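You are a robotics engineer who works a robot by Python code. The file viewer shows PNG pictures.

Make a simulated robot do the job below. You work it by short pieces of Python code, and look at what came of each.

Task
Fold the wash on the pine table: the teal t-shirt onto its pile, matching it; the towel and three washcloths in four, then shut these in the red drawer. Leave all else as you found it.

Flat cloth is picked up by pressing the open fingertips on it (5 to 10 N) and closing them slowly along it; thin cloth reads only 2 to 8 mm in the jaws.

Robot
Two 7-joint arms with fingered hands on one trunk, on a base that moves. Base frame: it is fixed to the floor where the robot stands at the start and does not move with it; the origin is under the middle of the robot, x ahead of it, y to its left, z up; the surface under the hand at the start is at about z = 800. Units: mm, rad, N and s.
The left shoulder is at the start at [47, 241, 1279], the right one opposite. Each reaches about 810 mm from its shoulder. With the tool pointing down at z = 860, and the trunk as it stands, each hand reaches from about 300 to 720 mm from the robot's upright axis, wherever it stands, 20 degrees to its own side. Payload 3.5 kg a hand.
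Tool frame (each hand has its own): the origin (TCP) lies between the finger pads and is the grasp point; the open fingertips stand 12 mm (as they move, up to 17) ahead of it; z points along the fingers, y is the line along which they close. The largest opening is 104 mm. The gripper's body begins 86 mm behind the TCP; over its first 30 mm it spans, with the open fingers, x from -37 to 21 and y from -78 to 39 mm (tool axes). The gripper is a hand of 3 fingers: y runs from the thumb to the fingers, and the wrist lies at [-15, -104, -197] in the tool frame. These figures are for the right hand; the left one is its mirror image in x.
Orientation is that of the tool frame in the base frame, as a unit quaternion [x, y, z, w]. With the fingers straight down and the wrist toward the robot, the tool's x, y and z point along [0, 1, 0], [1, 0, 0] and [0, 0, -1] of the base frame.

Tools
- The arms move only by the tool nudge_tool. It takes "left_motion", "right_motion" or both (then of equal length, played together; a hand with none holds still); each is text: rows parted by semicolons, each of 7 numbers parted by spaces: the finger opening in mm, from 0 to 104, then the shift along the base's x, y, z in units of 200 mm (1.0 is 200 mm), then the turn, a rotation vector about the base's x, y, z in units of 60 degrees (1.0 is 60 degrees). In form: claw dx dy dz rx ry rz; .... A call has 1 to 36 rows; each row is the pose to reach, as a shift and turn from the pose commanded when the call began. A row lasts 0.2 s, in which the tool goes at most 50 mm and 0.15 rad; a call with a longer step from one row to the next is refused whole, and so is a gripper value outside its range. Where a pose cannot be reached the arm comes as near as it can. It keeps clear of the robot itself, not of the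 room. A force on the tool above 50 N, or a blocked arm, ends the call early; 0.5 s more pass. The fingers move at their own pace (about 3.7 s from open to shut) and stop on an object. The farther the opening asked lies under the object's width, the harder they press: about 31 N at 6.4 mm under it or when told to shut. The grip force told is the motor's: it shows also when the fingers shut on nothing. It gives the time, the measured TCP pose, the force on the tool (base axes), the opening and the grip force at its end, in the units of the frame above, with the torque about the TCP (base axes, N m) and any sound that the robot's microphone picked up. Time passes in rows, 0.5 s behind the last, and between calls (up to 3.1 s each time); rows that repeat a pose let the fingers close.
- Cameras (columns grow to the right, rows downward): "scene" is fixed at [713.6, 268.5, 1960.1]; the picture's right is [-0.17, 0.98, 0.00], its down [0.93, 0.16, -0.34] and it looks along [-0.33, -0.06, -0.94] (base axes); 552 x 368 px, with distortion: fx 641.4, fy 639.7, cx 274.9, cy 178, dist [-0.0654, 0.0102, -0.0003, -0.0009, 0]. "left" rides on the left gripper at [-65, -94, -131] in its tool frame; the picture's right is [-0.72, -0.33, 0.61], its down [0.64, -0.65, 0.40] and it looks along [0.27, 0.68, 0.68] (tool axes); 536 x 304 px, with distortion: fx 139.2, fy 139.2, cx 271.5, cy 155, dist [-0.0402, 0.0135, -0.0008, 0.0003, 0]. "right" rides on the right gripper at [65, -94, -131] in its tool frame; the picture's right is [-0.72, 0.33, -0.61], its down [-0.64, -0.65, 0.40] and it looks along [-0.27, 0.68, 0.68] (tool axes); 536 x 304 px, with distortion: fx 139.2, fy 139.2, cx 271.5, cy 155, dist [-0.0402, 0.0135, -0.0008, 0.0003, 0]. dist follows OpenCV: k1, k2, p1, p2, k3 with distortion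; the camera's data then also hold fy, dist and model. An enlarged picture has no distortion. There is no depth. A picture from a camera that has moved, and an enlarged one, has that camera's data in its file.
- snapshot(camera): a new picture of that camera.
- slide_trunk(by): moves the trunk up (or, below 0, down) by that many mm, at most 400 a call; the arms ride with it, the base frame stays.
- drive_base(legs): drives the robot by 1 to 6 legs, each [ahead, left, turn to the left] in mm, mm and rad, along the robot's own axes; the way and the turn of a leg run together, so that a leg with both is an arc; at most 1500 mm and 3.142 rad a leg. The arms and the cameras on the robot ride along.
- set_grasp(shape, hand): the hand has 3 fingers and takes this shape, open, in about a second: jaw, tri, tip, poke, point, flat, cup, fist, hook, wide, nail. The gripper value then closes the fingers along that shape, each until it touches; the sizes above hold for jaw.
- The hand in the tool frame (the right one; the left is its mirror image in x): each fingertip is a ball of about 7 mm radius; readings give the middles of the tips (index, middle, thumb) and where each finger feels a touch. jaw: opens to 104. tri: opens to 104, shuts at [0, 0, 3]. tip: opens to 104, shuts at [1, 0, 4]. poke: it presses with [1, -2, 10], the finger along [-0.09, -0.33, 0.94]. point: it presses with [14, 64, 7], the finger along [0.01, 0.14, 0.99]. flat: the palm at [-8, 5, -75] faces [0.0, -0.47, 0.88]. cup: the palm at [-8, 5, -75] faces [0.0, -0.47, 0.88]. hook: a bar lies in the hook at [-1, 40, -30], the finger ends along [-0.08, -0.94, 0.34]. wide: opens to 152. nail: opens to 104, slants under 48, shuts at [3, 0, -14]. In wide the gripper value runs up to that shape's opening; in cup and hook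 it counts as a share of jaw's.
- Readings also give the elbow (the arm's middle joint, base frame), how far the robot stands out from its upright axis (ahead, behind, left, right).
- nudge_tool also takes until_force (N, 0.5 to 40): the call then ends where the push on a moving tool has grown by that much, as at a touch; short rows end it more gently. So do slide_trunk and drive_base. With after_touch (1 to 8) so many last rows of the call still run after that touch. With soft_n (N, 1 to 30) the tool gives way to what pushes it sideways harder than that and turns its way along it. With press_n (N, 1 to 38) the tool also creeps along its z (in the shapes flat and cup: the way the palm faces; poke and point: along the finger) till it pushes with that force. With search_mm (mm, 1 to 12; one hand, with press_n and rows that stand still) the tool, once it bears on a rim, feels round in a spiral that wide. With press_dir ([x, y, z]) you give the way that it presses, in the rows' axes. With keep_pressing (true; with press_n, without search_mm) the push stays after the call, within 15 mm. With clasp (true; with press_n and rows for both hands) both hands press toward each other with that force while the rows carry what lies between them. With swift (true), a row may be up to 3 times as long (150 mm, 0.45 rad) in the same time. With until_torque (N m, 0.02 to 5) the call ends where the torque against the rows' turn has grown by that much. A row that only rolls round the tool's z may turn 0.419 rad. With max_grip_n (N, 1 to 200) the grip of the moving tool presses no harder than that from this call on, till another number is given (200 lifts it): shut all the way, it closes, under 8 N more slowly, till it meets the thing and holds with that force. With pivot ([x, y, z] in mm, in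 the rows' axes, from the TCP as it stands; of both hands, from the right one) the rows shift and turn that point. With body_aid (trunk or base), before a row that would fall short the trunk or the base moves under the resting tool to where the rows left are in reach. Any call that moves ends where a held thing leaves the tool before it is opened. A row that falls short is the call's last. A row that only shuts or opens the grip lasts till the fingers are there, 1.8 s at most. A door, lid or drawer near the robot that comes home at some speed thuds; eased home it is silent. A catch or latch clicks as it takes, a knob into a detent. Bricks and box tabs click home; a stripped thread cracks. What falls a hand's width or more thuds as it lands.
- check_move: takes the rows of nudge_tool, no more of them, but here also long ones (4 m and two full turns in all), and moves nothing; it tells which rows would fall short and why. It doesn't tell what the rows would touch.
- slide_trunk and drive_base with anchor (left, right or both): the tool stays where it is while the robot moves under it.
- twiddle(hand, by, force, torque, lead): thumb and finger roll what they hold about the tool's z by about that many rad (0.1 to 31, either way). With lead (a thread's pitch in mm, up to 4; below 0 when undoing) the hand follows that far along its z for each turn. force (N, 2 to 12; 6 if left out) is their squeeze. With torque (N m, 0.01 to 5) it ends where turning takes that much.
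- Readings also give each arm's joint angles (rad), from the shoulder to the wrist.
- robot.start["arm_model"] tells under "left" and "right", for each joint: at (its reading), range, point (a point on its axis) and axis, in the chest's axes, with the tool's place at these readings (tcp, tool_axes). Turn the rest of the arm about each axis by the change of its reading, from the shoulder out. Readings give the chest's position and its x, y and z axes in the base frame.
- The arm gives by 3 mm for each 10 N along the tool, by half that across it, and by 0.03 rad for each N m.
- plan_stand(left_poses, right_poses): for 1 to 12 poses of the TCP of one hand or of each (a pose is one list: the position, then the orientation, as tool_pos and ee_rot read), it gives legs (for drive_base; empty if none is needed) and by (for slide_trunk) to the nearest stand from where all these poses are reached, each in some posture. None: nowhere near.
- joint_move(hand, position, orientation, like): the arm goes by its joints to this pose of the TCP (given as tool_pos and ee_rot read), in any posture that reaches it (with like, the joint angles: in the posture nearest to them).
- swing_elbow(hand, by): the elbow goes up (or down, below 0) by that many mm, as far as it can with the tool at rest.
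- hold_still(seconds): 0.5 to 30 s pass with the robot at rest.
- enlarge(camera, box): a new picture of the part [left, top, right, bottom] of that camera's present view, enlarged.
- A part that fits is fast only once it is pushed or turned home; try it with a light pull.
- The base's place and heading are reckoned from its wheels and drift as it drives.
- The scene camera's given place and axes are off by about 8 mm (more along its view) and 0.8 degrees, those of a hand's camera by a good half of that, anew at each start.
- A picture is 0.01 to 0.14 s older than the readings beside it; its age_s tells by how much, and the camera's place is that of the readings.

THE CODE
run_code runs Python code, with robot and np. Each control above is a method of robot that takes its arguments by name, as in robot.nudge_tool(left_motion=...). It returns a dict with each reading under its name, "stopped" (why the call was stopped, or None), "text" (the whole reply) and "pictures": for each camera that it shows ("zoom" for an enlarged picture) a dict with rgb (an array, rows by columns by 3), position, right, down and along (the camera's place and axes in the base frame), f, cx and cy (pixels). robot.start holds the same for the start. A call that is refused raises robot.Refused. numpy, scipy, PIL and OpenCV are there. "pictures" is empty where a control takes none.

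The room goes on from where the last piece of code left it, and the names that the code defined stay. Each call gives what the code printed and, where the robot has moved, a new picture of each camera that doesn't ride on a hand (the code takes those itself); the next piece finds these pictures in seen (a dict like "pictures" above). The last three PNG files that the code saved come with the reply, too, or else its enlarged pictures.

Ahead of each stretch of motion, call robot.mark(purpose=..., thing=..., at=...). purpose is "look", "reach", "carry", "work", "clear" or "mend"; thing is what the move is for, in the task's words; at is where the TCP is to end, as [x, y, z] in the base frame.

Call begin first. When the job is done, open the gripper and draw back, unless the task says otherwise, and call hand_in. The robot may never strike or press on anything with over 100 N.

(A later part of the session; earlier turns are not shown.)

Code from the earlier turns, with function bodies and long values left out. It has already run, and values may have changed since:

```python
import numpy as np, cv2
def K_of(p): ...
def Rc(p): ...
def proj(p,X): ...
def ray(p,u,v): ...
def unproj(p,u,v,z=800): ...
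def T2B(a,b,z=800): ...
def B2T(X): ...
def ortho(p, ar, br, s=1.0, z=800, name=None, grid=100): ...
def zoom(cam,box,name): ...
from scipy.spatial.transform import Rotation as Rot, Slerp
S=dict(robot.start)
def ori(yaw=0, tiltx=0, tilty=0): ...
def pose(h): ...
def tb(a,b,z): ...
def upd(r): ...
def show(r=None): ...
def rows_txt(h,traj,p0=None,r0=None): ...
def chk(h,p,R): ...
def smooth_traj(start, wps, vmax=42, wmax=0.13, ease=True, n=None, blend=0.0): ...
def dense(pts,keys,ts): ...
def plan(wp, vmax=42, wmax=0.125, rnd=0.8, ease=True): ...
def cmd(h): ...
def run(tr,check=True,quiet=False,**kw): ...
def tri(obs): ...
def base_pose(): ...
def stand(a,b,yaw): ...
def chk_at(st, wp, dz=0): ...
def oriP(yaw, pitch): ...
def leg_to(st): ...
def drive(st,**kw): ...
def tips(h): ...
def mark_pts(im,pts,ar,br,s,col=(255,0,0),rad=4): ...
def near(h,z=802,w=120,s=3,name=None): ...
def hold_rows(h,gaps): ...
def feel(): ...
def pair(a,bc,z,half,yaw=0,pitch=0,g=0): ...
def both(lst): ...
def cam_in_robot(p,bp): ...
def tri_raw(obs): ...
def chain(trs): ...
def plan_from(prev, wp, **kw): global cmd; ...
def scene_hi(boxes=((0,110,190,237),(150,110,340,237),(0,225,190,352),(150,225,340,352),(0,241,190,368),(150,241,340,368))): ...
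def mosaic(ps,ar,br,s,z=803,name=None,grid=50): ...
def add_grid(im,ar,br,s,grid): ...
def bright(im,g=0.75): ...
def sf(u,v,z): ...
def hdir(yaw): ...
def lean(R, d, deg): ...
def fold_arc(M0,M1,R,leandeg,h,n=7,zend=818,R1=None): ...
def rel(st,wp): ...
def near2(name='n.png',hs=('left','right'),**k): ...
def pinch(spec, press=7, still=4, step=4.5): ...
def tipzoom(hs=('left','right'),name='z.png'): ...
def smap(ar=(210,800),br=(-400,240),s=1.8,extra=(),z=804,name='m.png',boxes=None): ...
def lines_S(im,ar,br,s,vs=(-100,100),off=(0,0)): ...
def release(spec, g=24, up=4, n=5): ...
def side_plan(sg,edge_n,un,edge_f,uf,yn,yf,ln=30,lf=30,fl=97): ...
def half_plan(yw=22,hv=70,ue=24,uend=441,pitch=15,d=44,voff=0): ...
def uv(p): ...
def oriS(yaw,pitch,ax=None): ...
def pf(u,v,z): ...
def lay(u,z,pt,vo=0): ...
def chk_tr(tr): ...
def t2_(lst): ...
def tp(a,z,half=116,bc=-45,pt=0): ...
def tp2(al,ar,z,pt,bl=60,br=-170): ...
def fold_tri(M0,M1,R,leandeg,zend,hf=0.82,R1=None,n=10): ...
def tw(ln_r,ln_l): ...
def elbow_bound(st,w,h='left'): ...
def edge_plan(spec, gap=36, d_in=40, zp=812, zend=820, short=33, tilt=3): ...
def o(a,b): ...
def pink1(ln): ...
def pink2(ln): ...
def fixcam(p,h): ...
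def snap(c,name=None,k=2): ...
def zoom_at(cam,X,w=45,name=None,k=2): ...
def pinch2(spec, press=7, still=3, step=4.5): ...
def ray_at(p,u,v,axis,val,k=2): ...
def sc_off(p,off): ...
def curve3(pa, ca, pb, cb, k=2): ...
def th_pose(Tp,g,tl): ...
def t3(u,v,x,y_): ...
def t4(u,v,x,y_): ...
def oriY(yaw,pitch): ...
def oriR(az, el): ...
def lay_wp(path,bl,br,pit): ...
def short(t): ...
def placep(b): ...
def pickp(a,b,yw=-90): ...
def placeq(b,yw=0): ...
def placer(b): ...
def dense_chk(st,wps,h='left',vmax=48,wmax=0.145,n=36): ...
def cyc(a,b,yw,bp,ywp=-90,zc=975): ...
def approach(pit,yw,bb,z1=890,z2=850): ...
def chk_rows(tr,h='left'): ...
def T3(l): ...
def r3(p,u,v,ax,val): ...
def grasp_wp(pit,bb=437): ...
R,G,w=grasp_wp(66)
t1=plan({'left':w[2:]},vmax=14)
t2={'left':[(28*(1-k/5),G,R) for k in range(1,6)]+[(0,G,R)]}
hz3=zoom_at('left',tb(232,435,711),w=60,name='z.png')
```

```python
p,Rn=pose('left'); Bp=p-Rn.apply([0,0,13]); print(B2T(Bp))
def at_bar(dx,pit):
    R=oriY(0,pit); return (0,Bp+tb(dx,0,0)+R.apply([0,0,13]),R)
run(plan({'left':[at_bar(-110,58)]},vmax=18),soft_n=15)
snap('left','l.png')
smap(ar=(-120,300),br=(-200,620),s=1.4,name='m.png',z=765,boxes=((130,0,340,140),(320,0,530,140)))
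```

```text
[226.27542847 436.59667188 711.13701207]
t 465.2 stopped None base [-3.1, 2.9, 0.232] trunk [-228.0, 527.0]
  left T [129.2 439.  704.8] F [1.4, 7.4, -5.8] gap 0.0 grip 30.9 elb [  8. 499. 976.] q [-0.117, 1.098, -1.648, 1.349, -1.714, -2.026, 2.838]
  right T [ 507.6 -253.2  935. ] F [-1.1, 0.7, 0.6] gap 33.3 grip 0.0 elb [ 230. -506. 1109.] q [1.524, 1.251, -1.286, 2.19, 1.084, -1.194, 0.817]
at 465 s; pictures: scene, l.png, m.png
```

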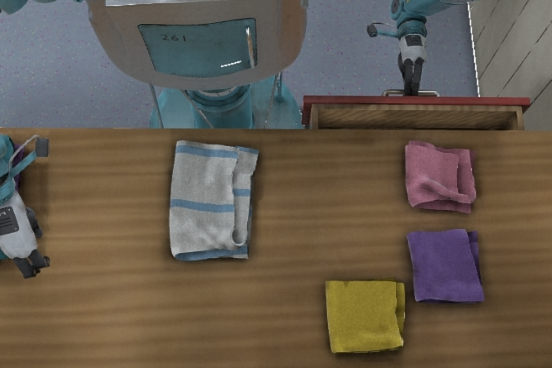

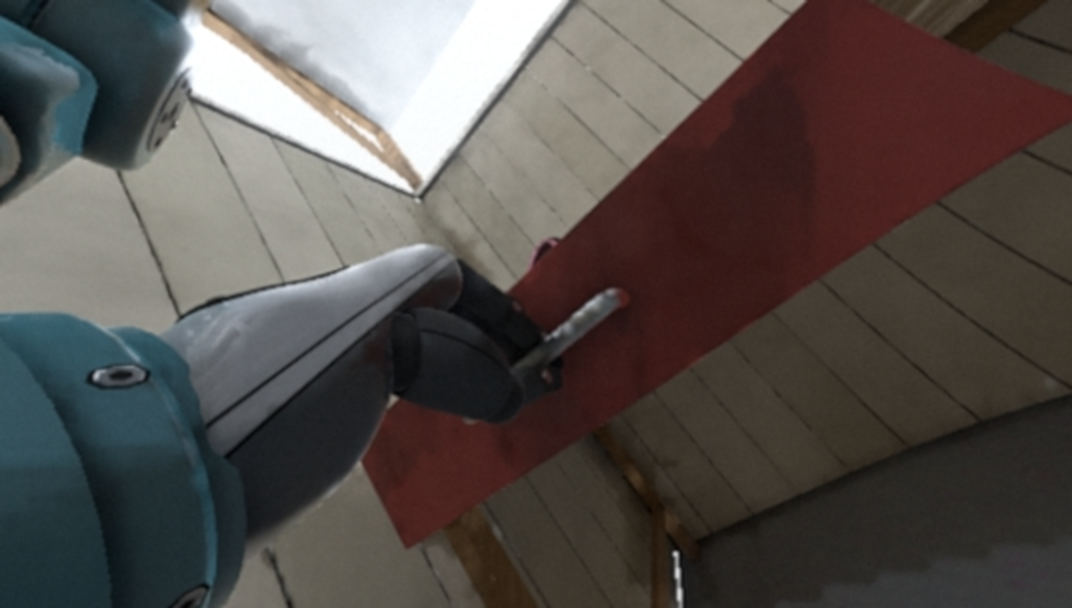

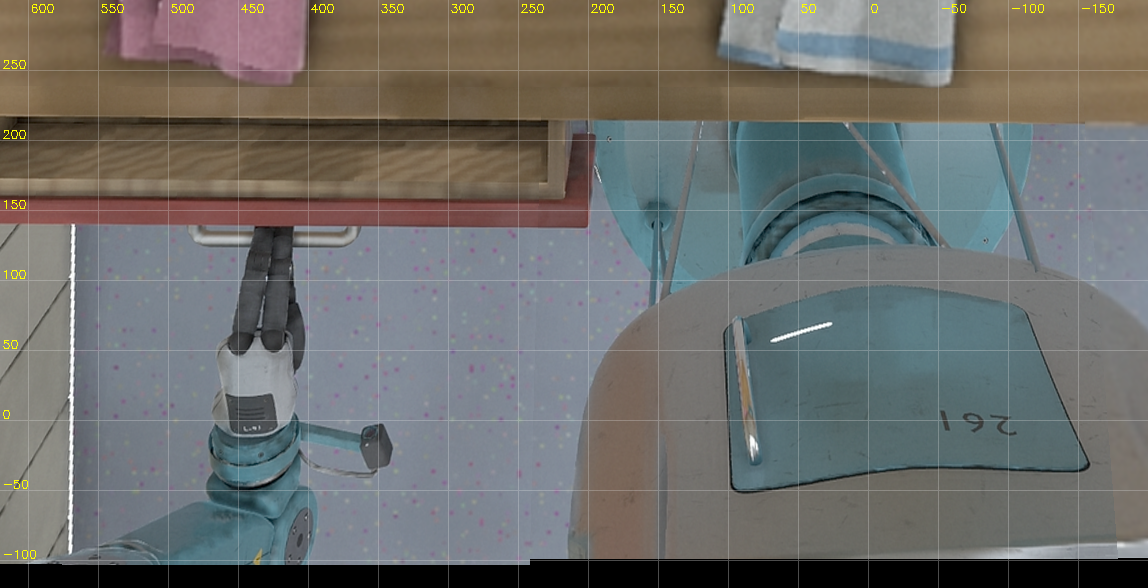

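```python
run(plan({'left':[at_bar(-150,45)]},vmax=18),soft_n=15)
r=upd(robot.drive_base(legs=[leg_to(stand(-2,-32,3))],anchor='left')); show(r); print(B2T(base_pose()[0]))
p,Rn=pose('left'); Bn=p-Rn.apply([0,0,13]); print(B2T(Bn))
Bp=Bn+tb(150,0,0)
tr=plan({'left':[at_bar(-230,36),at_bar(-290,30)]},vmax=18)
print(chk_rows(tr['left']))
```

```text
t 466.5 stopped None base [-3.1, 2.9, 0.232] trunk [-228.0, 527.0]
  left T [ 86.  437.4 702.1] F [1.7, 8.4, -3.4] gap 0.0 grip 30.9 elb [   5.  515. 1006.] q [-0.185, 1.204, -1.709, 1.511, -1.689, -1.92, 2.784]
  right T [ 507.6 -253.2  935. ] F [-1.1, 1.3, 0.7] gap 33.3 grip 0.2 elb [ 230. -506. 1109.] q [1.524, 1.251, -1.286, 2.19, 1.084, -1.194, 0.817]
t 468.1 stopped None base [6.4, -29.9, 0.222] trunk [-228.0, 526.0]
  left T [ 85.8 436.5 702. ] F [0.8, 6.0, -4.3] gap 0.0 grip 31.1 elb [   9.  482. 1012.] q [-0.199, 1.223, -1.698, 1.414, -1.653, -1.929, 2.916]
  right T [ 507.1 -290.7  935. ] F [-1.5, 0.8, 0.7] gap 33.3 grip 0.1 elb [ 228. -542. 1109.] q [1.524, 1.251, -1.286, 2.19, 1.084, -1.194, 0.817]
[  1.11068911 -30.55710015   0.        ]
[ 76.6663742  436.59525376 711.24410047]
ok
at 468 s; pictures: scene
```

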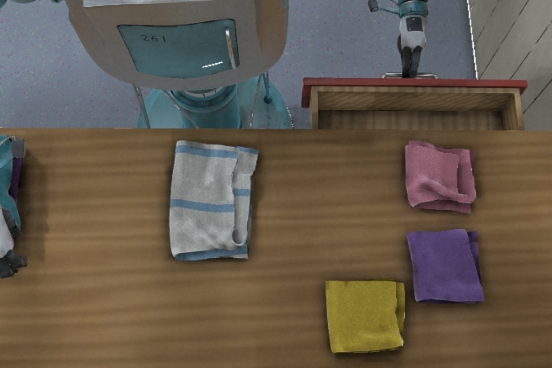

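```python
for X in (380,360,340,320):
    tr=plan({'left':[at_bar(-230,36),at_bar(-290,29),at_bar(-X,24)]},vmax=16); c=chk_rows(tr['left']); print(X,c)
    if c=='ok': break
robot.mark(purpose='work',thing='red drawer',at=list(map(float,tr['left'][-1][1])))
r=run(tr,until_force=10)
p,Rn=pose('left'); print('out by',B2T(Bp)[0]-B2T(p-Rn.apply([0,0,13]))[0])
smap(ar=(-160,300),br=(100,640),s=2,name='m.png',z=670,boxes=((290,0,552,175),))
```

```text
380 row 13, 14, 15, 16 (row 13: joint 6, 7 at its end (1 is at the shoulder); short by 16.0 mm and 0.017 rad; anot
360 row 13, 14, 15 (row 13: joint 6, 7 at its end (1 is at the shoulder); short by 8.0 mm and 0.0 rad; another pos
340 ok
t 476.3 stopped None base [6.4, -30.0, 0.222] trunk [-228.0, 526.0]
  left T [-104.7  437.3  698.9] F [1.8, 5.8, -1.1] gap 0.0 grip 31.5 elb [ -57.  453. 1003.] q [-0.524, 1.049, -1.819, 1.134, -1.522, -2.007, 3.019]
  right T [ 507.  -290.8  935.2] F [-0.7, 1.3, 0.3] gap 33.3 grip 0.2 elb [ 228. -542. 1109.] q [1.522, 1.251, -1.288, 2.189, 1.082, -1.194, 0.817]
out by 336.7789139183451
at 476 s; pictures: scene, m.png
```

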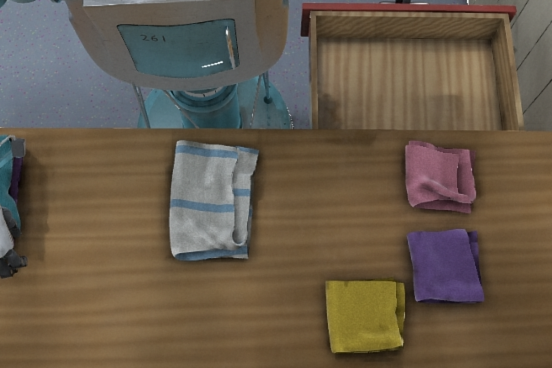

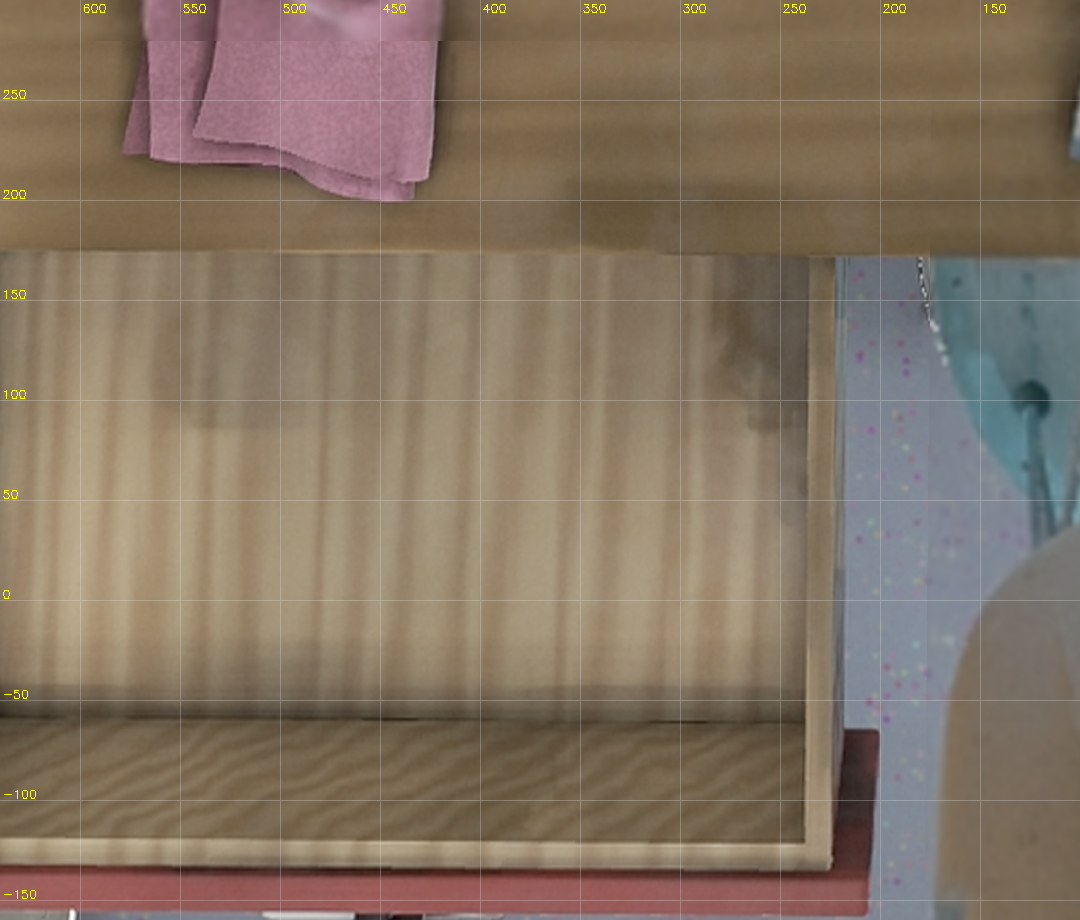

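```python
smap(ar=(-120,260),br=(160,700),s=2,name='m.png',z=758,boxes=((290,0,552,175),))
snap('left','l.png')
```

```text
at 476 s; pictures: m.png, l.png
```

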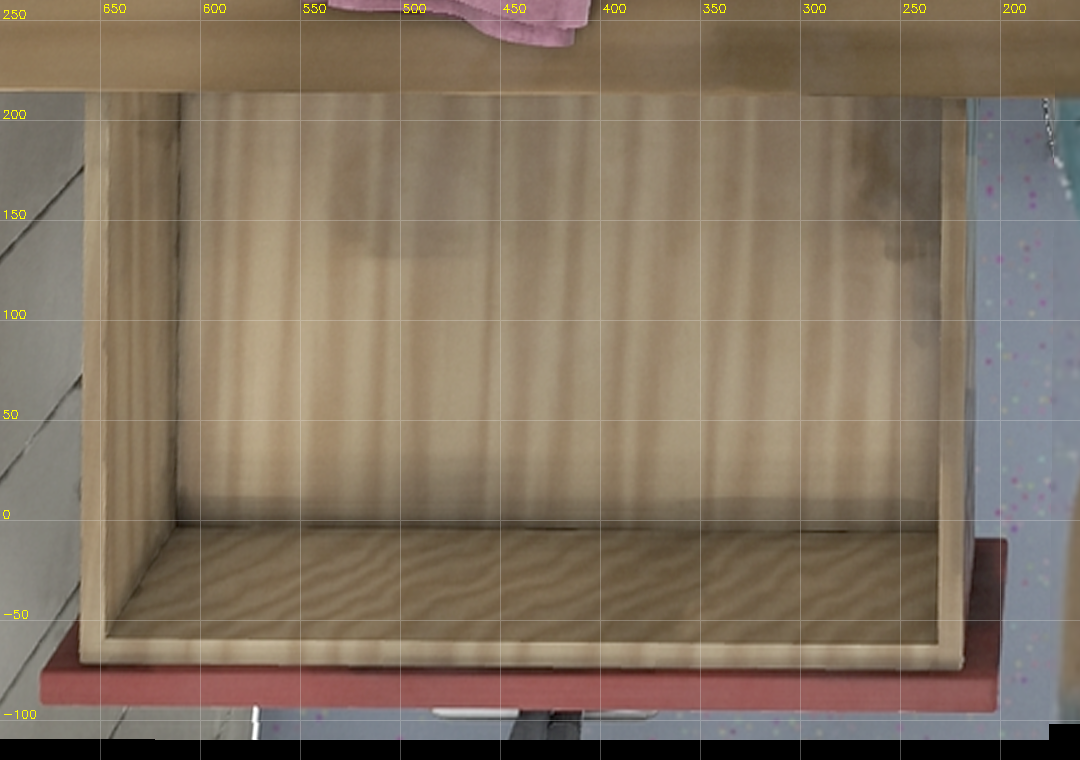

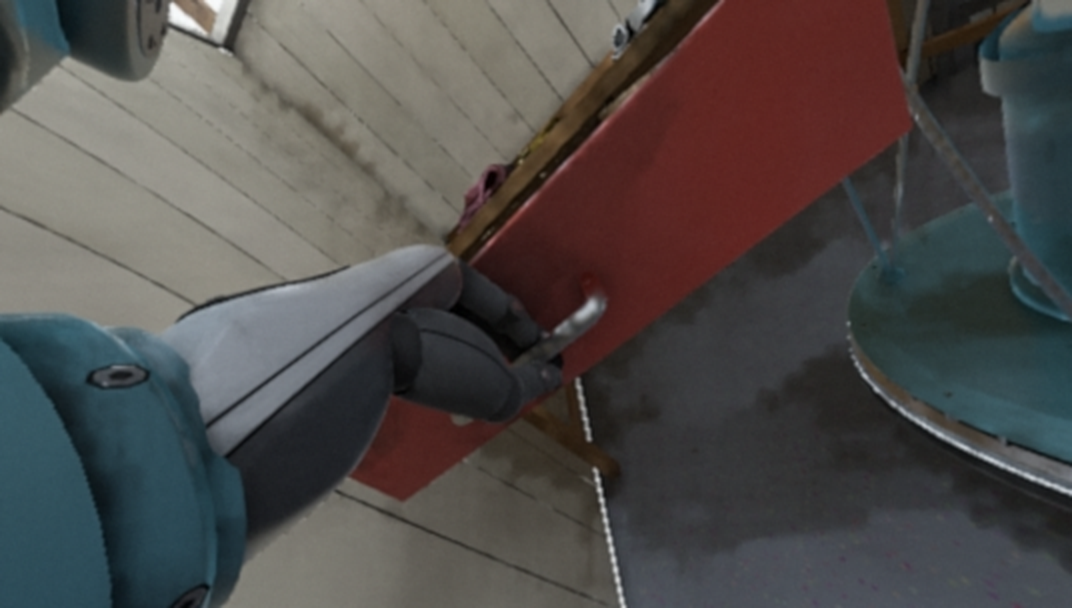

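```python
def oriL(tilt,yw=-90): return lean(ori(yw),hdir(yw),tilt)      # wrist toward the fingers' side
p,Rn=pose('left'); zt=Rn.apply([0,0,1])
def seq_chk(wps,vmax=48,n=36):
    tr=plan({'left':wps},vmax=vmax,wmax=0.145,ease=False)['left']
    if len(tr)>n: tr=[tr[int(round(i))] for i in np.linspace(0,len(tr)-1,n)]
    return len(tr),chk_rows(tr)
leave=[(26,p-zt*45,Rn),(40,tb(-110,450,830),oriY(-20,15))]
for nm,mid in [('a',[(46,tb(100,480,890),ori(-60))]),('b',[(46,tb(100,520,870),ori(-80))]),('c',[(46,tb(150,450,880),oriY(-30,15))])]:
    for tg in [(345,405),(525,410),(615,255),(385,-35)]:
        print(nm,tg,seq_chk(leave+mid+[(48,tb(*tg,885),oriL(10)),(48,tb(*tg,820),oriL(20))]))
```

```text
a (345, 405) (16, 'row 11, 12, 13, 14, 15, 16 (row 11: joint 2, 7 at its end (1 is at the shoulder); short by 24.0 mm and 0.052 r')
a (525, 410) (20, 'row 11, 12, 13, 14, 15, 16, 17, 18, 19, 20 (row 11: joint 2, 7 at its end (1 is at the shoulder); short by 12.')
a (615, 255) (22, 'row 11, 12, 13, 14, 15, 16, 17, 18, 19, 20, 21, 22 (row 11: joint 2, 7 at its end (1 is at the shoulder); shor')
a (385, -35) (23, 'row 11, 12, 13, 14, 15, 16, 17, 18, 19, 20, 21, 22, 23 (row 11: joint 2, 7 at its end (1 is at the shoulder); ')
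b (345, 405) (19, 'row 14, 15, 16, 17, 18, 19 (row 14: joint 2, 7 at its end (1 is at the shoulder); short by 7.0 mm and 0.0 rad;')
b (525, 410) (22, 'row 14, 15, 16, 17, 18, 19, 20, 21, 22 (row 14: joint 2, 7 at its end (1 is at the shoulder); short by 17.0 mm')
b (615, 255) (25, 'row 14, 15, 16, 17, 18, 19, 20, 21, 22, 23, 24, 25 (row 14: joint 2, 7 at its end (1 is at the shoulder); shor')
b (385, -35) (26, 'row 15, 16, 17, 18, 19, 20, 21, 22, 23, 24, 25, 26 (row 15: joint 2, 7 at its end (1 is at the shoulder); shor')
c (345, 405) (19, 'row 13, 14, 15, 16, 17, 18, 19 (row 13: joint 2, 7 at its end (1 is at the shoulder); short by 21.0 mm and 0.1')
c (525, 410) (19, 'row 12, 13, 14, 15, 16, 17, 18, 19 (row 12: joint 2, 7 at its end (1 is at the shoulder); short by 48.0 mm and')
c (615, 255) (21, 'row 11, 12, 13, 14, 15, 16, 17, 18, 19, 20, 21 (row 11: joint 2, 7 at its end (1 is at the shoulder); short by')
c (385, -35) (22, 'row 13, 14, 15, 16, 17, 18, 19, 20, 21, 22 (row 13: joint 2, 4 at its end (1 is at the shoulder); short by 49.')
at 476 s; pictures: scene
```

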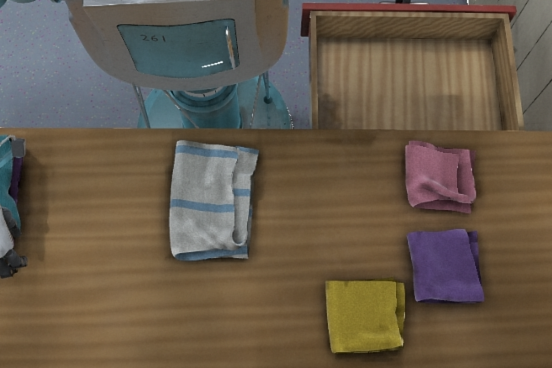

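```python
import itertools
ok=[]
for yw1,pit1,b1,z1 in itertools.product((-30,0,25),(0,20,40),(420,500),(830,)):
    for yw2,pit2 in ((20,40),(0,10),(-30,20)):
        wps=[(26,p-zt*45,Rn),(36,tb(-105,440,815),oriY(yw1*.3,22)),(44,tb(30,b1,z1),oriY(yw1,pit1)),(46,tb(220,b1,880),oriY(yw2,pit2)),(48,tb(345,405,895),oriL(8)),(48,tb(345,405,820),oriL(20))]
        n,c=seq_chk(wps)
        if c=='ok': ok.append((n,yw1,pit1,b1,yw2,pit2))
print(sorted(ok))
```

```text
[]
at 476 s; pictures: scene
```

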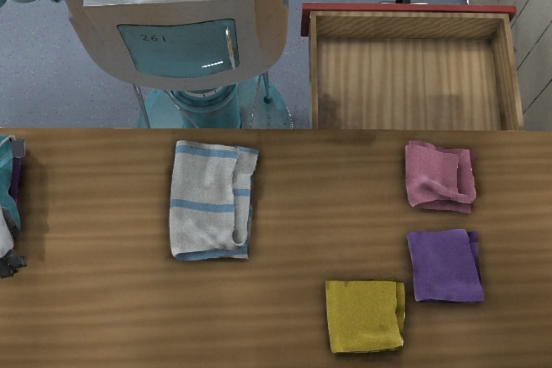

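```python
AM=robot.start['arm_model']['left']
q_at=np.array(AM['at']); RNG=np.array(AM['range']); PTS=np.array(AM['point']); AXS=np.array(AM['axis']); AXS/=np.linalg.norm(AXS,axis=1)[:,None]
TCP0=np.array(AM['tcp']); RT0=Rot.from_matrix(np.array(AM['tool_axes']).T)
def fk(q,full=False):
    C=np.array(S['chest position']); A=np.array(S['chest axes']).T
    Rm=np.eye(3); t=np.zeros(3); P=[];Ax=[]
    for i in range(7):
        P.append(Rm@PTS[i]+t); Ax.append(Rm@AXS[i])
        Ri=Rot.from_rotvec(AXS[i]*(q[i]-q_at[i])).as_matrix()
        t=t+Rm@(PTS[i]-Ri@PTS[i]); Rm=Rm@Ri
    pos=C+A@(Rm@TCP0+t); Rr=Rot.from_matrix(A@Rm)*RT0
    if full: return pos,Rr,np.array([C+A@x for x in P]),np.array([A@x for x in Ax])
    return pos,Rr
q0=np.array(S['left_joint angles']); pos,Rr,P,Ax=fk(q0,True)
print(B2T(pos),B2T(p),(Rr*Rn.inv()).magnitude(),np.round([B2T(x) for x in P]))
def ik(q,pt,Rt,it=40,lim=True):
    q=np.array(q,float)
    for k in range(it):
        pos,Rr,P,Ax=fk(q,True)
        e=np.r_[(pt-pos)/200,(Rt*Rr.inv()).as_rotvec()]
        if np.linalg.norm(e)<1e-4: break
        J=np.vstack([np.cross(Ax,pos-P).T/200,Ax.T])
        dq=J.T@np.linalg.solve(J@J.T+1e-4*np.eye(6),e); dq*=min(1,0.3/np.abs(dq).max()); q+=dq
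        if lim: q=np.clip(q,RNG[:,0],RNG[:,1])
    return q,np.linalg.norm(e)
rng=np.random.default_rng(0)
def sols(pt,Rt,n=60):
    out=[]
    for k in range(n):
        q,e=ik(rng.uniform(RNG[:,0],RNG[:,1]),pt,Rt,60)
        if e<2e-3: out.append(q)
    return sorted(out,key=lambda q:(np.sign(q[5]),q[0]))
for nm,pt,Rt in [('pink',tb(345,405,820),oriL(20)),('over',tb(100,480,890),ori(-60)),('now',p,Rn)]:
    print(nm)
    for q in sols(pt,Rt)[::2]: print('  ',np.round(q,2),np.round(B2T(fk(q,True)[2][3])))
```

```text
[-105.02290306  437.40183304  698.98415746] [-104.74919528  437.33358674  698.9       ] 0.002533815576736011 [[  78.  145. 1130.]
 [  74.  212. 1130.]
 [  41.  289. 1096.]
 [ -57.  453. 1003.]
 [-129.  472.  947.]
 [-281.  452.  836.]
 [-233.  452.  810.]]
pink
   [-0.95  1.64  0.82  1.95  1.77 -1.16 -1.27] [ 106.  513. 1129.]
   [ 0.21  1.37 -0.17  1.95  1.61 -1.41 -1.24] [  90.  507. 1065.]
   [ 2.    1.51 -2.11  1.95  1.76 -1.17 -1.27] [ 104.  513. 1125.]
   [-1.15  1.63  1.03  1.95 -1.38  1.17  1.87] [ 104.  513. 1125.]
   [-0.84  1.64  0.7   1.95 -1.36  1.15  1.86] [ 107.  513. 1132.]
   [ 0.23  0.88  0.19  1.95 -1.86  1.92  1.83] [ 98. 450. 944.]
   [ 0.25  0.8   0.24  1.95 -1.93  2.01  1.8 ] [104. 435. 928.]
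   [ 1.1   1.52 -1.18  1.95 -1.42  1.22  1.88] [ 101.  513. 1112.]
   [ 1.34 -0.32  1.44  1.95  1.93  2.01 -0.06] [ 348.  157. 1013.]
   [ 1.34 -0.32  1.44  1.95  1.93  2.01 -0.06] [ 348.  157. 1013.]
   [ 1.55 -0.32  1.65  1.95  1.78  1.81 -0.12] [ 365.  157. 1065.]
   [ 2.15 -0.07  2.28  1.95  1.34  1.12 -0.11] [ 361.  226. 1226.]
   [ 2.42  1.49 -2.57  1.95 -1.35  1.13  1.86] [ 108.  513. 1136.]
over
   [-1.15  0.63  1.43  1.97  2.05 -1.66 -1.58] [-156.  401. 1075.]
   [-0.8   0.59  1.44  1.97  1.89 -1.94 -1.46] [-130.  393.  999.]
   [-0.73  0.58  1.45  1.97  1.86 -2.01 -1.44] [-121.  392.  984.]
   [-0.73  0.58  1.45  1.97  1.86 -2.01 -1.44] [-121.  392.  984.]
   [-0.3   2.4  -1.49  1.97 -2.42 -1.22  3.  ] [ 162.  440. 1309.]
   [ 0.11  2.39 -1.55  1.97 -2.74 -1.05 -2.99] [  82.  439. 1330.]
   [ 0.25  2.39 -1.57  1.97 -2.86 -1.02 -2.87] [  54.  438. 1330.]
   [ 1.23  2.43 -1.69  1.97  2.51 -1.16 -2.  ] [-118.  421. 1234.]
   [ 1.73  0.63  1.72  1.97 -1.86 -2.01  2.52] [ 292.  423. 1119.]
   [ 1.77  0.64  1.72  1.97 -1.87 -1.97  2.53] [ 291.  424. 1128.]
   [ 2.05  0.67  1.71  1.97 -1.99 -1.75  2.62] [ 276.  430. 1189.]
   [ 2.34  0.7   1.7   1.97 -2.13 -1.54  2.73] [ 245.  435. 1243.]
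   [-1.15  0.63  1.43  1.97 -1.1   1.66  1.56] [-156.  401. 1075.]
   [-1.07  0.62  1.43  1.97 -1.13  1.72  1.59] [-152.  399. 1057.]
   [-0.73  0.58  1.45  1.97 -1.28  2.01  1.7 ] [-121.  392.  984.]
   [-0.09  2.39 -1.52  1.97  0.57  1.12  0.  ] [ 122.  440. 1323.]
   [-0.02  2.39 -1.53  1.97  0.51  1.1   0.05] [ 109.  440. 1326.]
   [ 0.33  2.39 -1.58  1.97  0.2   1.    0.35] [  36.  438. 1328.]
   [ 0.8   2.4  -1.64  1.97 -0.25  1.01  0.78] [ -53.  431. 1296.]
   [ 1.66  2.48 -1.71  1.97 -0.92  1.41  1.41] [-154.  410. 1149.]
   [ 1.73  0.63  1.72  1.97  1.28  2.01 -0.62] [ 292.  423. 1119.]
   [ 1.73  0.63  1.72  1.97  1.28  2.01 -0.62] [ 292.  423. 1119.]
   [ 2.28  0.69  1.7   1.97  1.04  1.58 -0.43] [ 252.  434. 1233.]
   [ 2.97  0.74  1.63  1.97  0.63  1.16 -0.06] [ 139.  440. 1318.]
now
   [-0.91  0.02  1.16  1.13  2.27 -1.54 -2.17] [-190.  233.  984.]
   [-0.45  0.02  1.95  1.13  1.52 -2.01 -2.01] [-116.  234.  895.]
   [-0.84  0.    1.27  1.13 -0.98  1.59  1.02] [-182.  227.  970.]
   [ 1.95  2.25  2.57  1.13  0.98  1.59 -0.  ] [-129.  428. 1069.]
   [ 1.95  2.25  2.57  1.13  0.98  1.59 -0.  ] [-129.  428. 1069.]
at 476 s; pictures: none, as the robot has not moved
```

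```python
def follow(q,rows,verbose=False):
    Q=[];worst=0
    for g,pt,Rt in rows:
        q,e=ik(q,pt,Rt,25); Q.append(q); worst=max(worst,e)
        if verbose: print(np.round(B2T(pt)),np.round(q,2),np.round(B2T(fk(q,True)[2][3])),round(e,3))
    return np.array(Q),worst
wps=[(26,p-zt*45,Rn),(36,tb(-105,440,815),oriY(5,25)),(44,tb(60,470,820),oriY(15,42)),(46,tb(180,470,850),oriY(20,42)),(46,tb(330,450,890),oriY(5,30)),(48,tb(345,405,895),oriL(8))]
tr=plan({'left':wps},vmax=48,wmax=0.145,ease=False)['left']
follow(q0,tr,True); print(chk_rows(tr[:36]))
```

```text
[-117.  438.  743.] [-0.74  1.13 -1.6   1.24 -1.65 -2.01  2.97] [ -63.  466. 1039.] 0.039
[-110.  439.  788.] [-1.02  1.22 -1.34  1.42 -1.74 -2.01  2.94] [ -57.  479. 1078.] 0.062
[-82. 444. 813.] [-1.15  1.3  -1.18  1.57 -1.75 -2.01  2.91] [ -39.  491. 1096.] 0.092
[-37. 452. 817.] [-1.15  1.38 -1.11  1.69 -1.71 -2.01  2.9 ] [ -17.  499. 1099.] 0.124
[ 11. 461. 819.] [-1.15  1.45 -1.03  1.79 -1.65 -2.01  2.89] [   4.  505. 1102.] 0.138
[ 58. 468. 822.] [-1.15  1.51 -0.94  1.89 -1.58 -2.01  2.88] [  24.  509. 1104.] 0.155
[104. 470. 831.] [-1.01  1.64 -1.04  2.04 -1.48 -2.01  2.86] [  63.  514. 1116.] 0.158
[151. 470. 843.] [-0.77  1.76 -1.18  2.18 -1.39 -2.01  2.85] [  92.  514. 1139.] 0.064
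[197. 467. 855.] [-0.71  1.9  -1.13  2.29 -1.29 -1.97  2.86] [ 127.  508. 1166.] 0.0
[243. 462. 867.] [-0.67  2.1  -1.08  2.36 -1.21 -1.84  2.93] [ 170.  490. 1204.] 0.0
[289. 455. 879.] [-0.57  2.27 -1.05  2.38 -1.14 -1.64  3.  ] [ 194.  464. 1247.] 0.008
[322. 450. 888.] [-0.3   2.31 -1.06  2.36 -1.18 -1.31  3.  ] [ 164.  456. 1286.] 0.027
[331. 446. 890.] [-0.18  2.32 -1.07  2.31 -1.3  -1.13  3.  ] [ 145.  453. 1298.] 0.029
[333. 442. 891.] [-0.1   2.32 -1.08  2.26 -1.45 -0.99  3.  ] [ 130.  452. 1305.] 0.062
[334. 438. 891.] [-0.14  2.36 -1.04  2.21 -1.58 -0.96  3.  ] [ 142.  444. 1312.] 0.128
[335. 435. 892.] [-0.35  2.49 -0.98  2.17 -1.62 -1.1   3.  ] [ 195.  419. 1316.] 0.177
[336. 431. 892.] [-0.48  2.57 -0.97  2.12 -1.66 -1.2   3.  ] [ 228.  403. 1307.] 0.169
[338. 427. 893.] [-0.5   2.57 -0.94  2.08 -1.76 -1.18  3.  ] [ 232.  403. 1304.] 0.169
[339. 424. 893.] [-0.51  2.57 -0.91  2.04 -1.85 -1.16  3.  ] [ 236.  403. 1302.] 0.185
[340. 420. 893.] [-0.53  2.57 -0.88  2.01 -1.95 -1.14  3.  ] [ 239.  402. 1299.] 0.215
[341. 416. 894.] [-0.54  2.57 -0.84  1.98 -2.04 -1.12  3.  ] [ 241.  402. 1297.] 0.254
[343. 412. 894.] [-0.55  2.57 -0.8   1.96 -2.13 -1.09  3.  ] [ 244.  401. 1295.] 0.3
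[344. 409. 895.] [-0.55  2.57 -0.76  1.94 -2.22 -1.07  3.  ] [ 246.  400. 1294.] 0.351
[345. 405. 895.] [-0.56  2.57 -0.71  1.93 -2.31 -1.04  3.  ] [ 248.  400. 1293.] 0.404
row 3, 4, 5, 6, 7, 8, 9, 10, 11 (row 3: joint 1, 6 at its end (1 is at the shoulder); short by 29.0 mm and 0.0
at 476 s; pictures: scene
```

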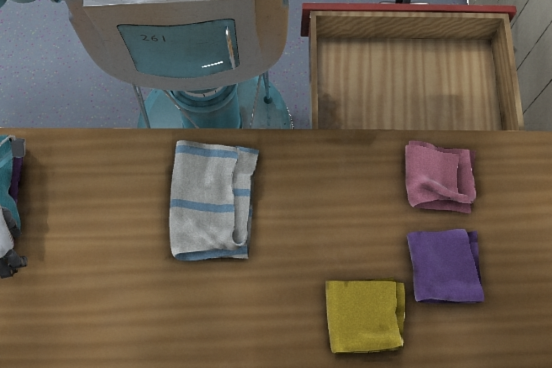

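```python
res=[]
for p0_,p1_,yw1 in itertools.product((0,8),(0,15),(0,15)):
    for yw2,pit2 in ((20,40),(10,25),(0,10),(-20,10)):
        wps=[(26,p-zt*40,oriY(0,20)),(36,tb(-108,440,815),oriY(yw1*.3,p0_)),(44,tb(60,465,825),oriY(yw1,p1_)),(46,tb(190,470,860),oriY(yw2,pit2)),(46,tb(320,450,895),oriY(yw2-15,pit2*.75)),(48,tb(345,405,895),oriL(8)),(48,tb(345,405,820),oriL(20))]
        n,c=seq_chk(wps); print(p0_,p1_,yw1,yw2,pit2,n,c[:70])
```

```text
0 0 0 20 40 29 row 18, 19, 20, 21, 22, 23, 24, 25, 26, 27, 28, 29 (row 18: joint 7 at
0 0 0 10 25 26 row 13, 14, 15, 16, 17, 18, 19, 20, 21, 22, 23, 24, 25, 26 (row 13: jo
0 0 0 0 10 24 row 8, 9, 10, 11, 12, 13, 14, 15, 16, 17, 18, 19, 20, 21, 22, 23, 24 (
0 0 0 -20 10 21 row 8, 9, 10, 11, 12, 13, 14, 15, 16, 17, 18, 19, 20, 21 (row 8: joint
0 0 15 20 40 29 row 7 (row 7: joint 7 at its end (1 is at the shoulder); short by 32.0
0 0 15 10 25 25 row 7, 8, 12, 13, 14, 15, 16, 17, 18, 19, 20, 21, 22, 23, 24, 25 (row 
0 0 15 0 10 24 row 7, 8, 9, 10, 11, 12, 13, 14, 15, 16, 17, 18, 19, 20, 21, 22, 23, 2
0 0 15 -20 10 23 row 7, 8, 9, 10, 11, 12, 13, 14, 15, 16, 17, 18, 19, 20, 21, 22, 23 (r
0 15 0 20 40 28 ok
0 15 0 10 25 25 row 12, 13, 14, 15, 16, 17, 18, 19, 20, 21, 22, 23, 24, 25 (row 12: jo
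0 15 0 0 10 24 row 9, 10, 11, 12, 13, 14, 15, 16, 17, 18, 19, 20, 21, 22, 23, 24 (row
0 15 0 -20 10 21 row 9, 10, 11, 12, 13, 14, 15, 16, 17, 18, 19, 20, 21 (row 9: joint 7 
0 15 15 20 40 27 row 16, 17, 18, 19, 20, 21, 22, 23, 24, 25, 26, 27 (row 16: joint 7 at
0 15 15 10 25 25 row 12, 13, 14, 15, 16, 17, 18, 19, 20, 21, 22, 23, 24, 25 (row 12: jo
0 15 15 0 10 24 row 9, 10, 11, 12, 13, 14, 15, 16, 17, 18, 19, 20, 21, 22, 23, 24 (row
0 15 15 -20 10 23 row 10, 11, 12, 13, 14, 15, 16, 17, 18, 19, 20, 21, 22, 23 (row 10: jo
8 0 0 20 40 28 ok
8 0 0 10 25 25 row 12, 13, 14, 15, 16, 17, 18, 19, 20, 21, 22, 23, 24, 25 (row 12: jo
8 0 0 0 10 23 row 7, 8, 9, 10, 11, 12, 13, 14, 15, 16, 17, 18, 19, 20, 21, 22, 23 (r
8 0 0 -20 10 21 row 7, 8, 9, 10, 11, 12, 13, 14, 15, 16, 17, 18, 19, 20, 21 (row 7: jo
8 0 15 20 40 28 row 6 (row 6: joint 7 at its end (1 is at the shoulder); short by 22.0
8 0 15 10 25 25 row 6, 7, 12, 13, 14, 15, 16, 17, 18, 19, 20, 21, 22, 23, 24, 25 (row 
8 0 15 0 10 23 row 6, 7, 8, 9, 10, 11, 12, 13, 14, 15, 16, 17, 18, 19, 20, 21, 22, 23
8 0 15 -20 10 22 row 6, 7, 8, 9, 10, 11, 12, 13, 14, 15, 16, 17, 18, 19, 20, 21, 22 (ro
8 15 0 20 40 27 row 16, 17, 18, 19, 20, 21, 22, 23, 24, 25, 26, 27 (row 16: joint 7 at
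8 15 0 10 25 24 row 11, 12, 13, 14, 15, 16, 17, 18, 19, 20, 21, 22, 23, 24 (row 11: jo
8 15 0 0 10 23 row 8, 9, 10, 11, 12, 13, 14, 15, 16, 17, 18, 19, 20, 21, 22, 23 (row 
8 15 0 -20 10 21 row 9, 10, 11, 12, 13, 14, 15, 16, 17, 18, 19, 20, 21 (row 9: joint 7 
8 15 15 20 40 26 ok
8 15 15 10 25 24 row 11, 12, 13, 14, 15, 16, 17, 18, 19, 20, 21, 22, 23, 24 (row 11: jo
8 15 15 0 10 23 row 8, 9, 10, 11, 12, 13, 14, 15, 16, 17, 18, 19, 20, 21, 22, 23 (row 
8 15 15 -20 10 22 row 9, 10, 11, 12, 13, 14, 15, 16, 17, 18, 19, 20, 21, 22 (row 9: join
at 476 s; pictures: scene
```

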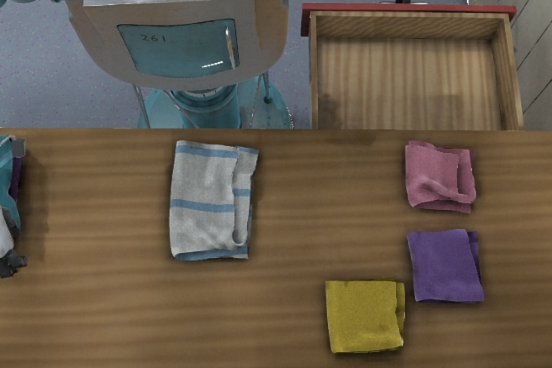

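```python
def fam(pt,Rt):
    ss=sols(pt,Rt,80); d={}
    for q in ss:
        key=('q6+' if q[5]>0 else 'q6-','q5+' if q[4]>0 else 'q5-')
        d.setdefault(key,[]).append(q)
    return d
for nm,pt,Rt in [('R back hang',tb(165,390,790),oriL(25)),('R back end',tb(165,285,690),oriL(5)),('R front hang',tb(20,390,790),oriL(25)),('R front end',tb(20,285,690),oriL(5)),('towel hang',tb(90,620,800),oriL(25)),('towel end',tb(90,510,690),oriL(15)),('over edge',tb(240,420,940),oriL(25))]:
    print(nm)
    for k,v in fam(pt,Rt).items():
        v=np.array(v); m=np.min(np.minimum(v-RNG[:,0],RNG[:,1]-v),axis=1); b=v[np.argmax(m)]
        print('   ',k,len(v),np.round(b,2),'margin',round(m.max(),2),'elbow',np.round(B2T(fk(b,True)[2][3])))
```

```text
R back hang
    ('q6-', 'q5+') 20 [ 0.31  2.06 -1.11  2.47  1.37 -0.47 -1.05] margin 0.05 elbow [  61.  489. 1250.]
    ('q6-', 'q5-') 11 [ 2.73  0.74  2.37  2.47 -1.03 -0.12  1.53] margin 0.04 elbow [ 201.  436. 1290.]
    ('q6+', 'q5-') 20 [ 0.75  2.   -1.42  2.47 -1.76  0.69  2.02] margin 0.04 elbow [  12.  495. 1216.]
    ('q6+', 'q5+') 10 [ 2.09  0.18  2.29  2.47  1.78  0.95 -1.02] margin 0.04 elbow [ 355.  299. 1206.]
R back end
    ('q6-', 'q5-') 5 [-0.98  1.95 -0.17  2.25 -0.37 -0.01  0.75] margin 0.17 elbow [ 171.  498. 1145.]
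    ('q6-', 'q5+') 20 [ 0.36  1.59 -1.29  2.25  1.47 -0.4  -1.25] margin 0.27 elbow [  72.  514. 1111.]
    ('q6+', 'q5+') 6 [ 1.46 -0.17  2.37  2.25  1.99  1.57 -0.77] margin 0.19 elbow [ 356.  193. 1020.]
    ('q6+', 'q5-') 11 [ 0.14  1.6  -1.08  2.25 -1.67  0.39  1.9 ] margin 0.26 elbow [  73.  514. 1112.]
R front hang
R front end
    ('q6-', 'q5+') 15 [-0.88 -0.03  0.72  2.31  1.08 -1.71 -2.16] margin 0.2 elbow [-181.  209.  967.]
    ('q6-', 'q5-') 14 [ 0.64  1.7  -2.11  2.31 -0.21 -0.07  0.06] margin 0.2 elbow [  41.  513. 1138.]
    ('q6+', 'q5+') 13 [-0.61  1.71 -0.95  2.31  1.96  0.2  -2.04] margin 0.2 elbow [  86.  514. 1131.]
    ('q6+', 'q5-') 9 [-0.89 -0.02  0.71  2.31 -2.06  1.7   0.99] margin 0.2 elbow [-183.  212.  970.]
towel hang
    ('q6-', 'q5+') 11 [ 0.83  2.09 -1.65  1.66  2.32 -0.84 -2.48] margin 0.48 elbow [ -14.  484. 1229.]
    ('q6-', 'q5-') 9 [ 1.76  0.69  1.92  1.66 -1.69 -1.36  2.35] margin 0.64 elbow [ 279.  435. 1120.]
    ('q6+', 'q5+') 15 [ 2.28  0.84  1.96  1.66  1.02  0.96 -0.64] margin 0.6 elbow [ 226.  461. 1209.]
    ('q6+', 'q5-') 21 [ 0.54  2.09 -1.54  1.66 -0.57  0.74  0.5 ] margin 0.48 elbow [  20.  486. 1247.]
towel end
    ('q6-', 'q5+') 12 [ 0.58  1.83 -1.7   1.76  2.58 -0.53 -2.62] margin 0.28 elbow [  39.  509. 1175.]
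    ('q6-', 'q5-') 8 [ 1.25  0.42  2.16  1.76 -1.31 -1.6   2.32] margin 0.4 elbow [291. 365. 984.]
    ('q6+', 'q5-') 12 [ 0.83  1.85 -1.88  1.76 -0.71  0.57  0.63] margin 0.68 elbow [  21.  507. 1169.]
    ('q6+', 'q5+') 15 [ 1.29  0.44  2.18  1.76  1.79  1.55 -0.84] margin 0.38 elbow [293. 373. 996.]
over edge
    ('q6-', 'q5+') 13 [ 1.71  1.92 -1.4   2.32  1.86 -1.57 -1.21] margin 0.2 elbow [ -15.  501. 1139.]
    ('q6-', 'q5-') 11 [ 1.61 -0.21  1.32  2.32 -1.72 -2.01  2.54] margin 0.0 elbow [ 374.  189. 1090.]
    ('q6+', 'q5-') 10 [ 0.68  2.21 -0.76  2.32 -1.01  1.05  1.69] margin 0.2 elbow [   5.  463. 1284.]
    ('q6+', 'q5+') 8 [ 2.48 -0.14  1.98  2.32  1.06  1.13 -0.31] margin 0.2 elbow [ 311.  206. 1320.]
at 476 s; pictures: none, as the robot has not moved
```

```python
p,Rn=pose('left'); zt=Rn.apply([0,0,1]); yt=Rn.apply([0,1,0])
t1={'left':[(24,p-yt*3*k/5,Rn) for k in range(1,6)]}
best=None
for p0_,p1_,yw1,b1,yw2,pit2 in itertools.product((0,8,4),(15,0,8),(0,15),(465,480),(20,),(40,45)):
    wps=[(24,p-yt*3-zt*40,oriY(0,20)),(36,tb(-125,440,815),oriY(yw1*.3,p0_)),(44,tb(60,b1,830),oriY(yw1,p1_)),(46,tb(190,470,865),oriY(yw2,pit2)),(46,tb(320,450,905),oriY(yw2-15,pit2*.75)),(48,tb(340,400,895),oriL(10))]
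    t2=plan_from(t1,{'left':wps},vmax=46,wmax=0.14,ease=False)
    rows=t1['left']+t2['left']
    if len(rows)>34: continue
    c=chk_rows(rows+[(48,tb(340,400,850),oriL(14)),(48,tb(340,410,820),oriL(20))])
    if c=='ok': print(p0_,p1_,yw1,b1,yw2,pit2,len(rows)); best=best or rows
print(best is not None)
```

```text
0 15 0 465 20 40 33
0 15 0 480 20 40 33
0 15 0 480 20 45 33
0 15 15 465 20 40 32
0 15 15 465 20 45 33
0 15 15 480 20 40 32
0 15 15 480 20 45 33
0 0 0 465 20 40 34
0 8 0 465 20 40 33
0 8 0 480 20 40 33
0 8 15 465 20 40 33
0 8 15 465 20 45 33
8 15 0 465 20 40 32
8 15 0 465 20 45 32
8 15 0 480 20 40 32
8 15 15 465 20 40 31
8 15 15 465 20 45 32
8 15 15 480 20 45 32
8 0 0 465 20 40 33
8 0 0 465 20 45 34
8 8 0 465 20 40 32
8 8 0 480 20 40 33
8 8 0 480 20 45 33
8 8 15 465 20 40 32
8 8 15 465 20 45 33
4 15 0 465 20 40 32
4 15 0 465 20 45 33
4 15 0 480 20 45 33
4 15 15 465 20 40 31
4 15 15 480 20 40 31
4 0 0 465 20 40 34
4 0 0 465 20 45 34
4 8 0 465 20 40 33
4 8 0 465 20 45 33
4 8 0 480 20 40 33
4 8 0 480 20 45 33
True
at 476 s; pictures: scene
```

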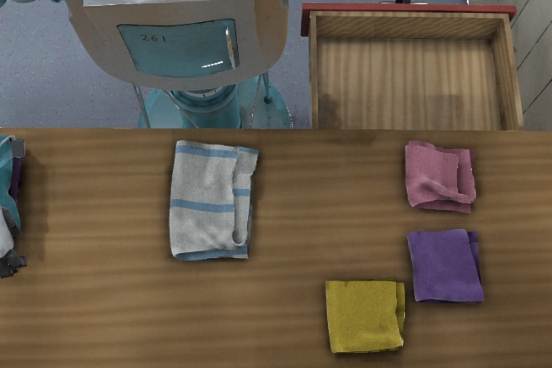

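```python
wps=[(24,p-yt*3-zt*40,oriY(0,20)),(36,tb(-125,440,815),oriY(0,8)),(44,tb(60,465,830),oriY(0,15)),(46,tb(190,470,865),oriY(20,45)),(46,tb(320,450,905),oriY(5,45*.75)),(48,tb(340,400,895),oriL(10))]
t2=plan_from(t1,{'left':wps},vmax=46,wmax=0.14,ease=False)
robot.mark(purpose='reach',thing='pink washcloth',at=list(map(float,tb(340,410,820))))
run(chain([t1,t2]))
near2('n.png',hs=('left',),z=820)
zl=zoom_at('left',tb(345,420,820),w=85,name='l.png')
```

```text
t 488.2 stopped None base [6.4, -30.0, 0.222] trunk [-228.0, 526.0]
  left T [336.1 398.  895.7] F [-0.8, -0.3, -0.2] gap 46.2 grip 0.0 elb [  75.  514. 1128.] q [1.578, 1.62, -1.452, 1.941, -1.133, 1.382, 1.794]
  right T [ 506.8 -291.2  935. ] F [-1.0, 0.5, -0.4] gap 33.3 grip 0.1 elb [ 228. -542. 1107.] q [1.529, 1.253, -1.283, 2.192, 1.091, -1.201, 0.817]
at 488 s; pictures: scene, n.png, l.png
```

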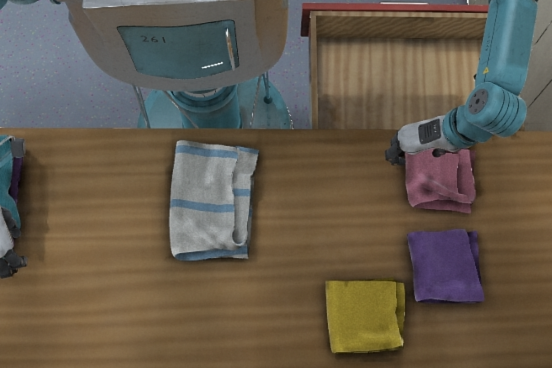

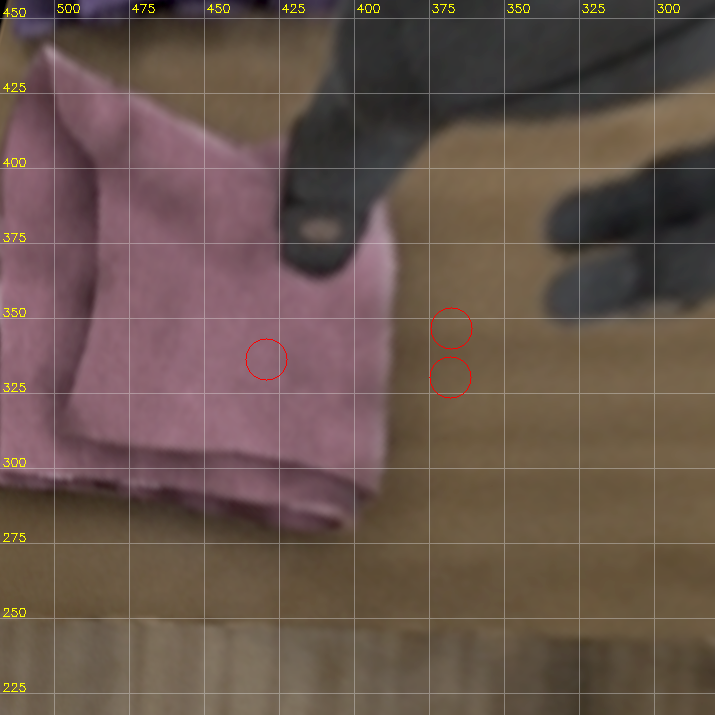

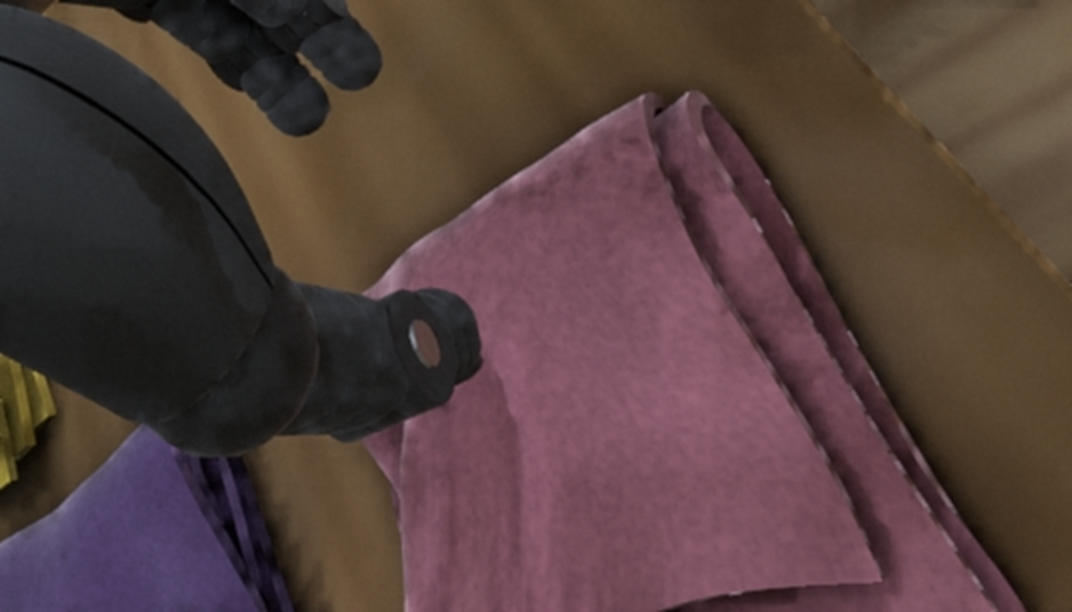

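```python
def fold_edge_grasp(a,b,gap=54,d_in=47,tilt=10,yw=-90):
    y=-hdir(yw); E=tb(a,b,816); R=oriL(tilt,yw)
    return E+y*(d_in-7-gap/2),E+y*(d_in-7),R
def carry_wp(a0,b0,a1,b1,hang=100,zf=667,tl=26,zend=692,tle=6):
    zc=800+hang+48
    return [(0,tb(a0,b0+22,880),oriL(22)),(0,tb(a0-25,b0+30,zc),oriL(tl)),(0,tb(a1+25,max(b1+165,min(b0+30,b1+200)),zc-8),oriL(tl)),(0,tb(a1,b1+165,zf+hang+35),oriL(tl)),
            (0,tb(a1,b1+125,zf+hang),oriL(tl)),(0,tb(a1,b1+60,zf+hang*.55),oriL(20)),(0,tb(a1,b1,zend),oriL(tle))]
p0,p1,R=fold_edge_grasp(349,388)
cw=carry_wp(349,428,170,285)
print(seq_chk([(54,p0,R),(0,p1,oriL(18))]+cw))
robot.mark(purpose='reach',thing='pink washcloth',at=list(map(float,p1)))
run(plan({'left':[(54,p0+[0,0,45],R),(54,p0+[0,0,7],R)]},vmax=22),quiet=True)
print(np.round([B2T(t) for t in tips('left')],1),S['left_contact_force'])
pinch2({'left':(54,p1-p0,8)},press=10,still=4)
tipzoom(('left',))
zs=zoom_at('scene',tb(345,440,820),w=70,name='s.png')
```

```text
(16, 'ok')
[[343.8 368.9 813.4]
 [360.6 368.2 813.5]
 [349.9 435.  826.4]] [-0.4, -0.5, 0.2]
t 493.7 stopped None base [6.4, -30.0, 0.222] trunk [-228.0, 526.0]
  left T [349.2 427.2 817.3] F [-2.7, -4.6, 8.2] gap 11.6 grip 31.3 elb [ 100.  512. 1115.] q [1.431, 1.531, -1.527, 1.845, -1.325, 1.222, 1.744]
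  right T [ 506.5 -291.9  935. ] F [-1.4, 1.1, 0.3] gap 33.3 grip 0.1 elb [ 228. -542. 1107.] q [1.529, 1.253, -1.283, 2.192, 1.091, -1.201, 0.817]
    left [[343.3, 416.0, 810.3], [360.1, 414.5, 810.2], [350.9, 434.6, 818.1]] [0.06, -0.19, 0.0]
at 494 s; pictures: scene, z.png, s.png
```

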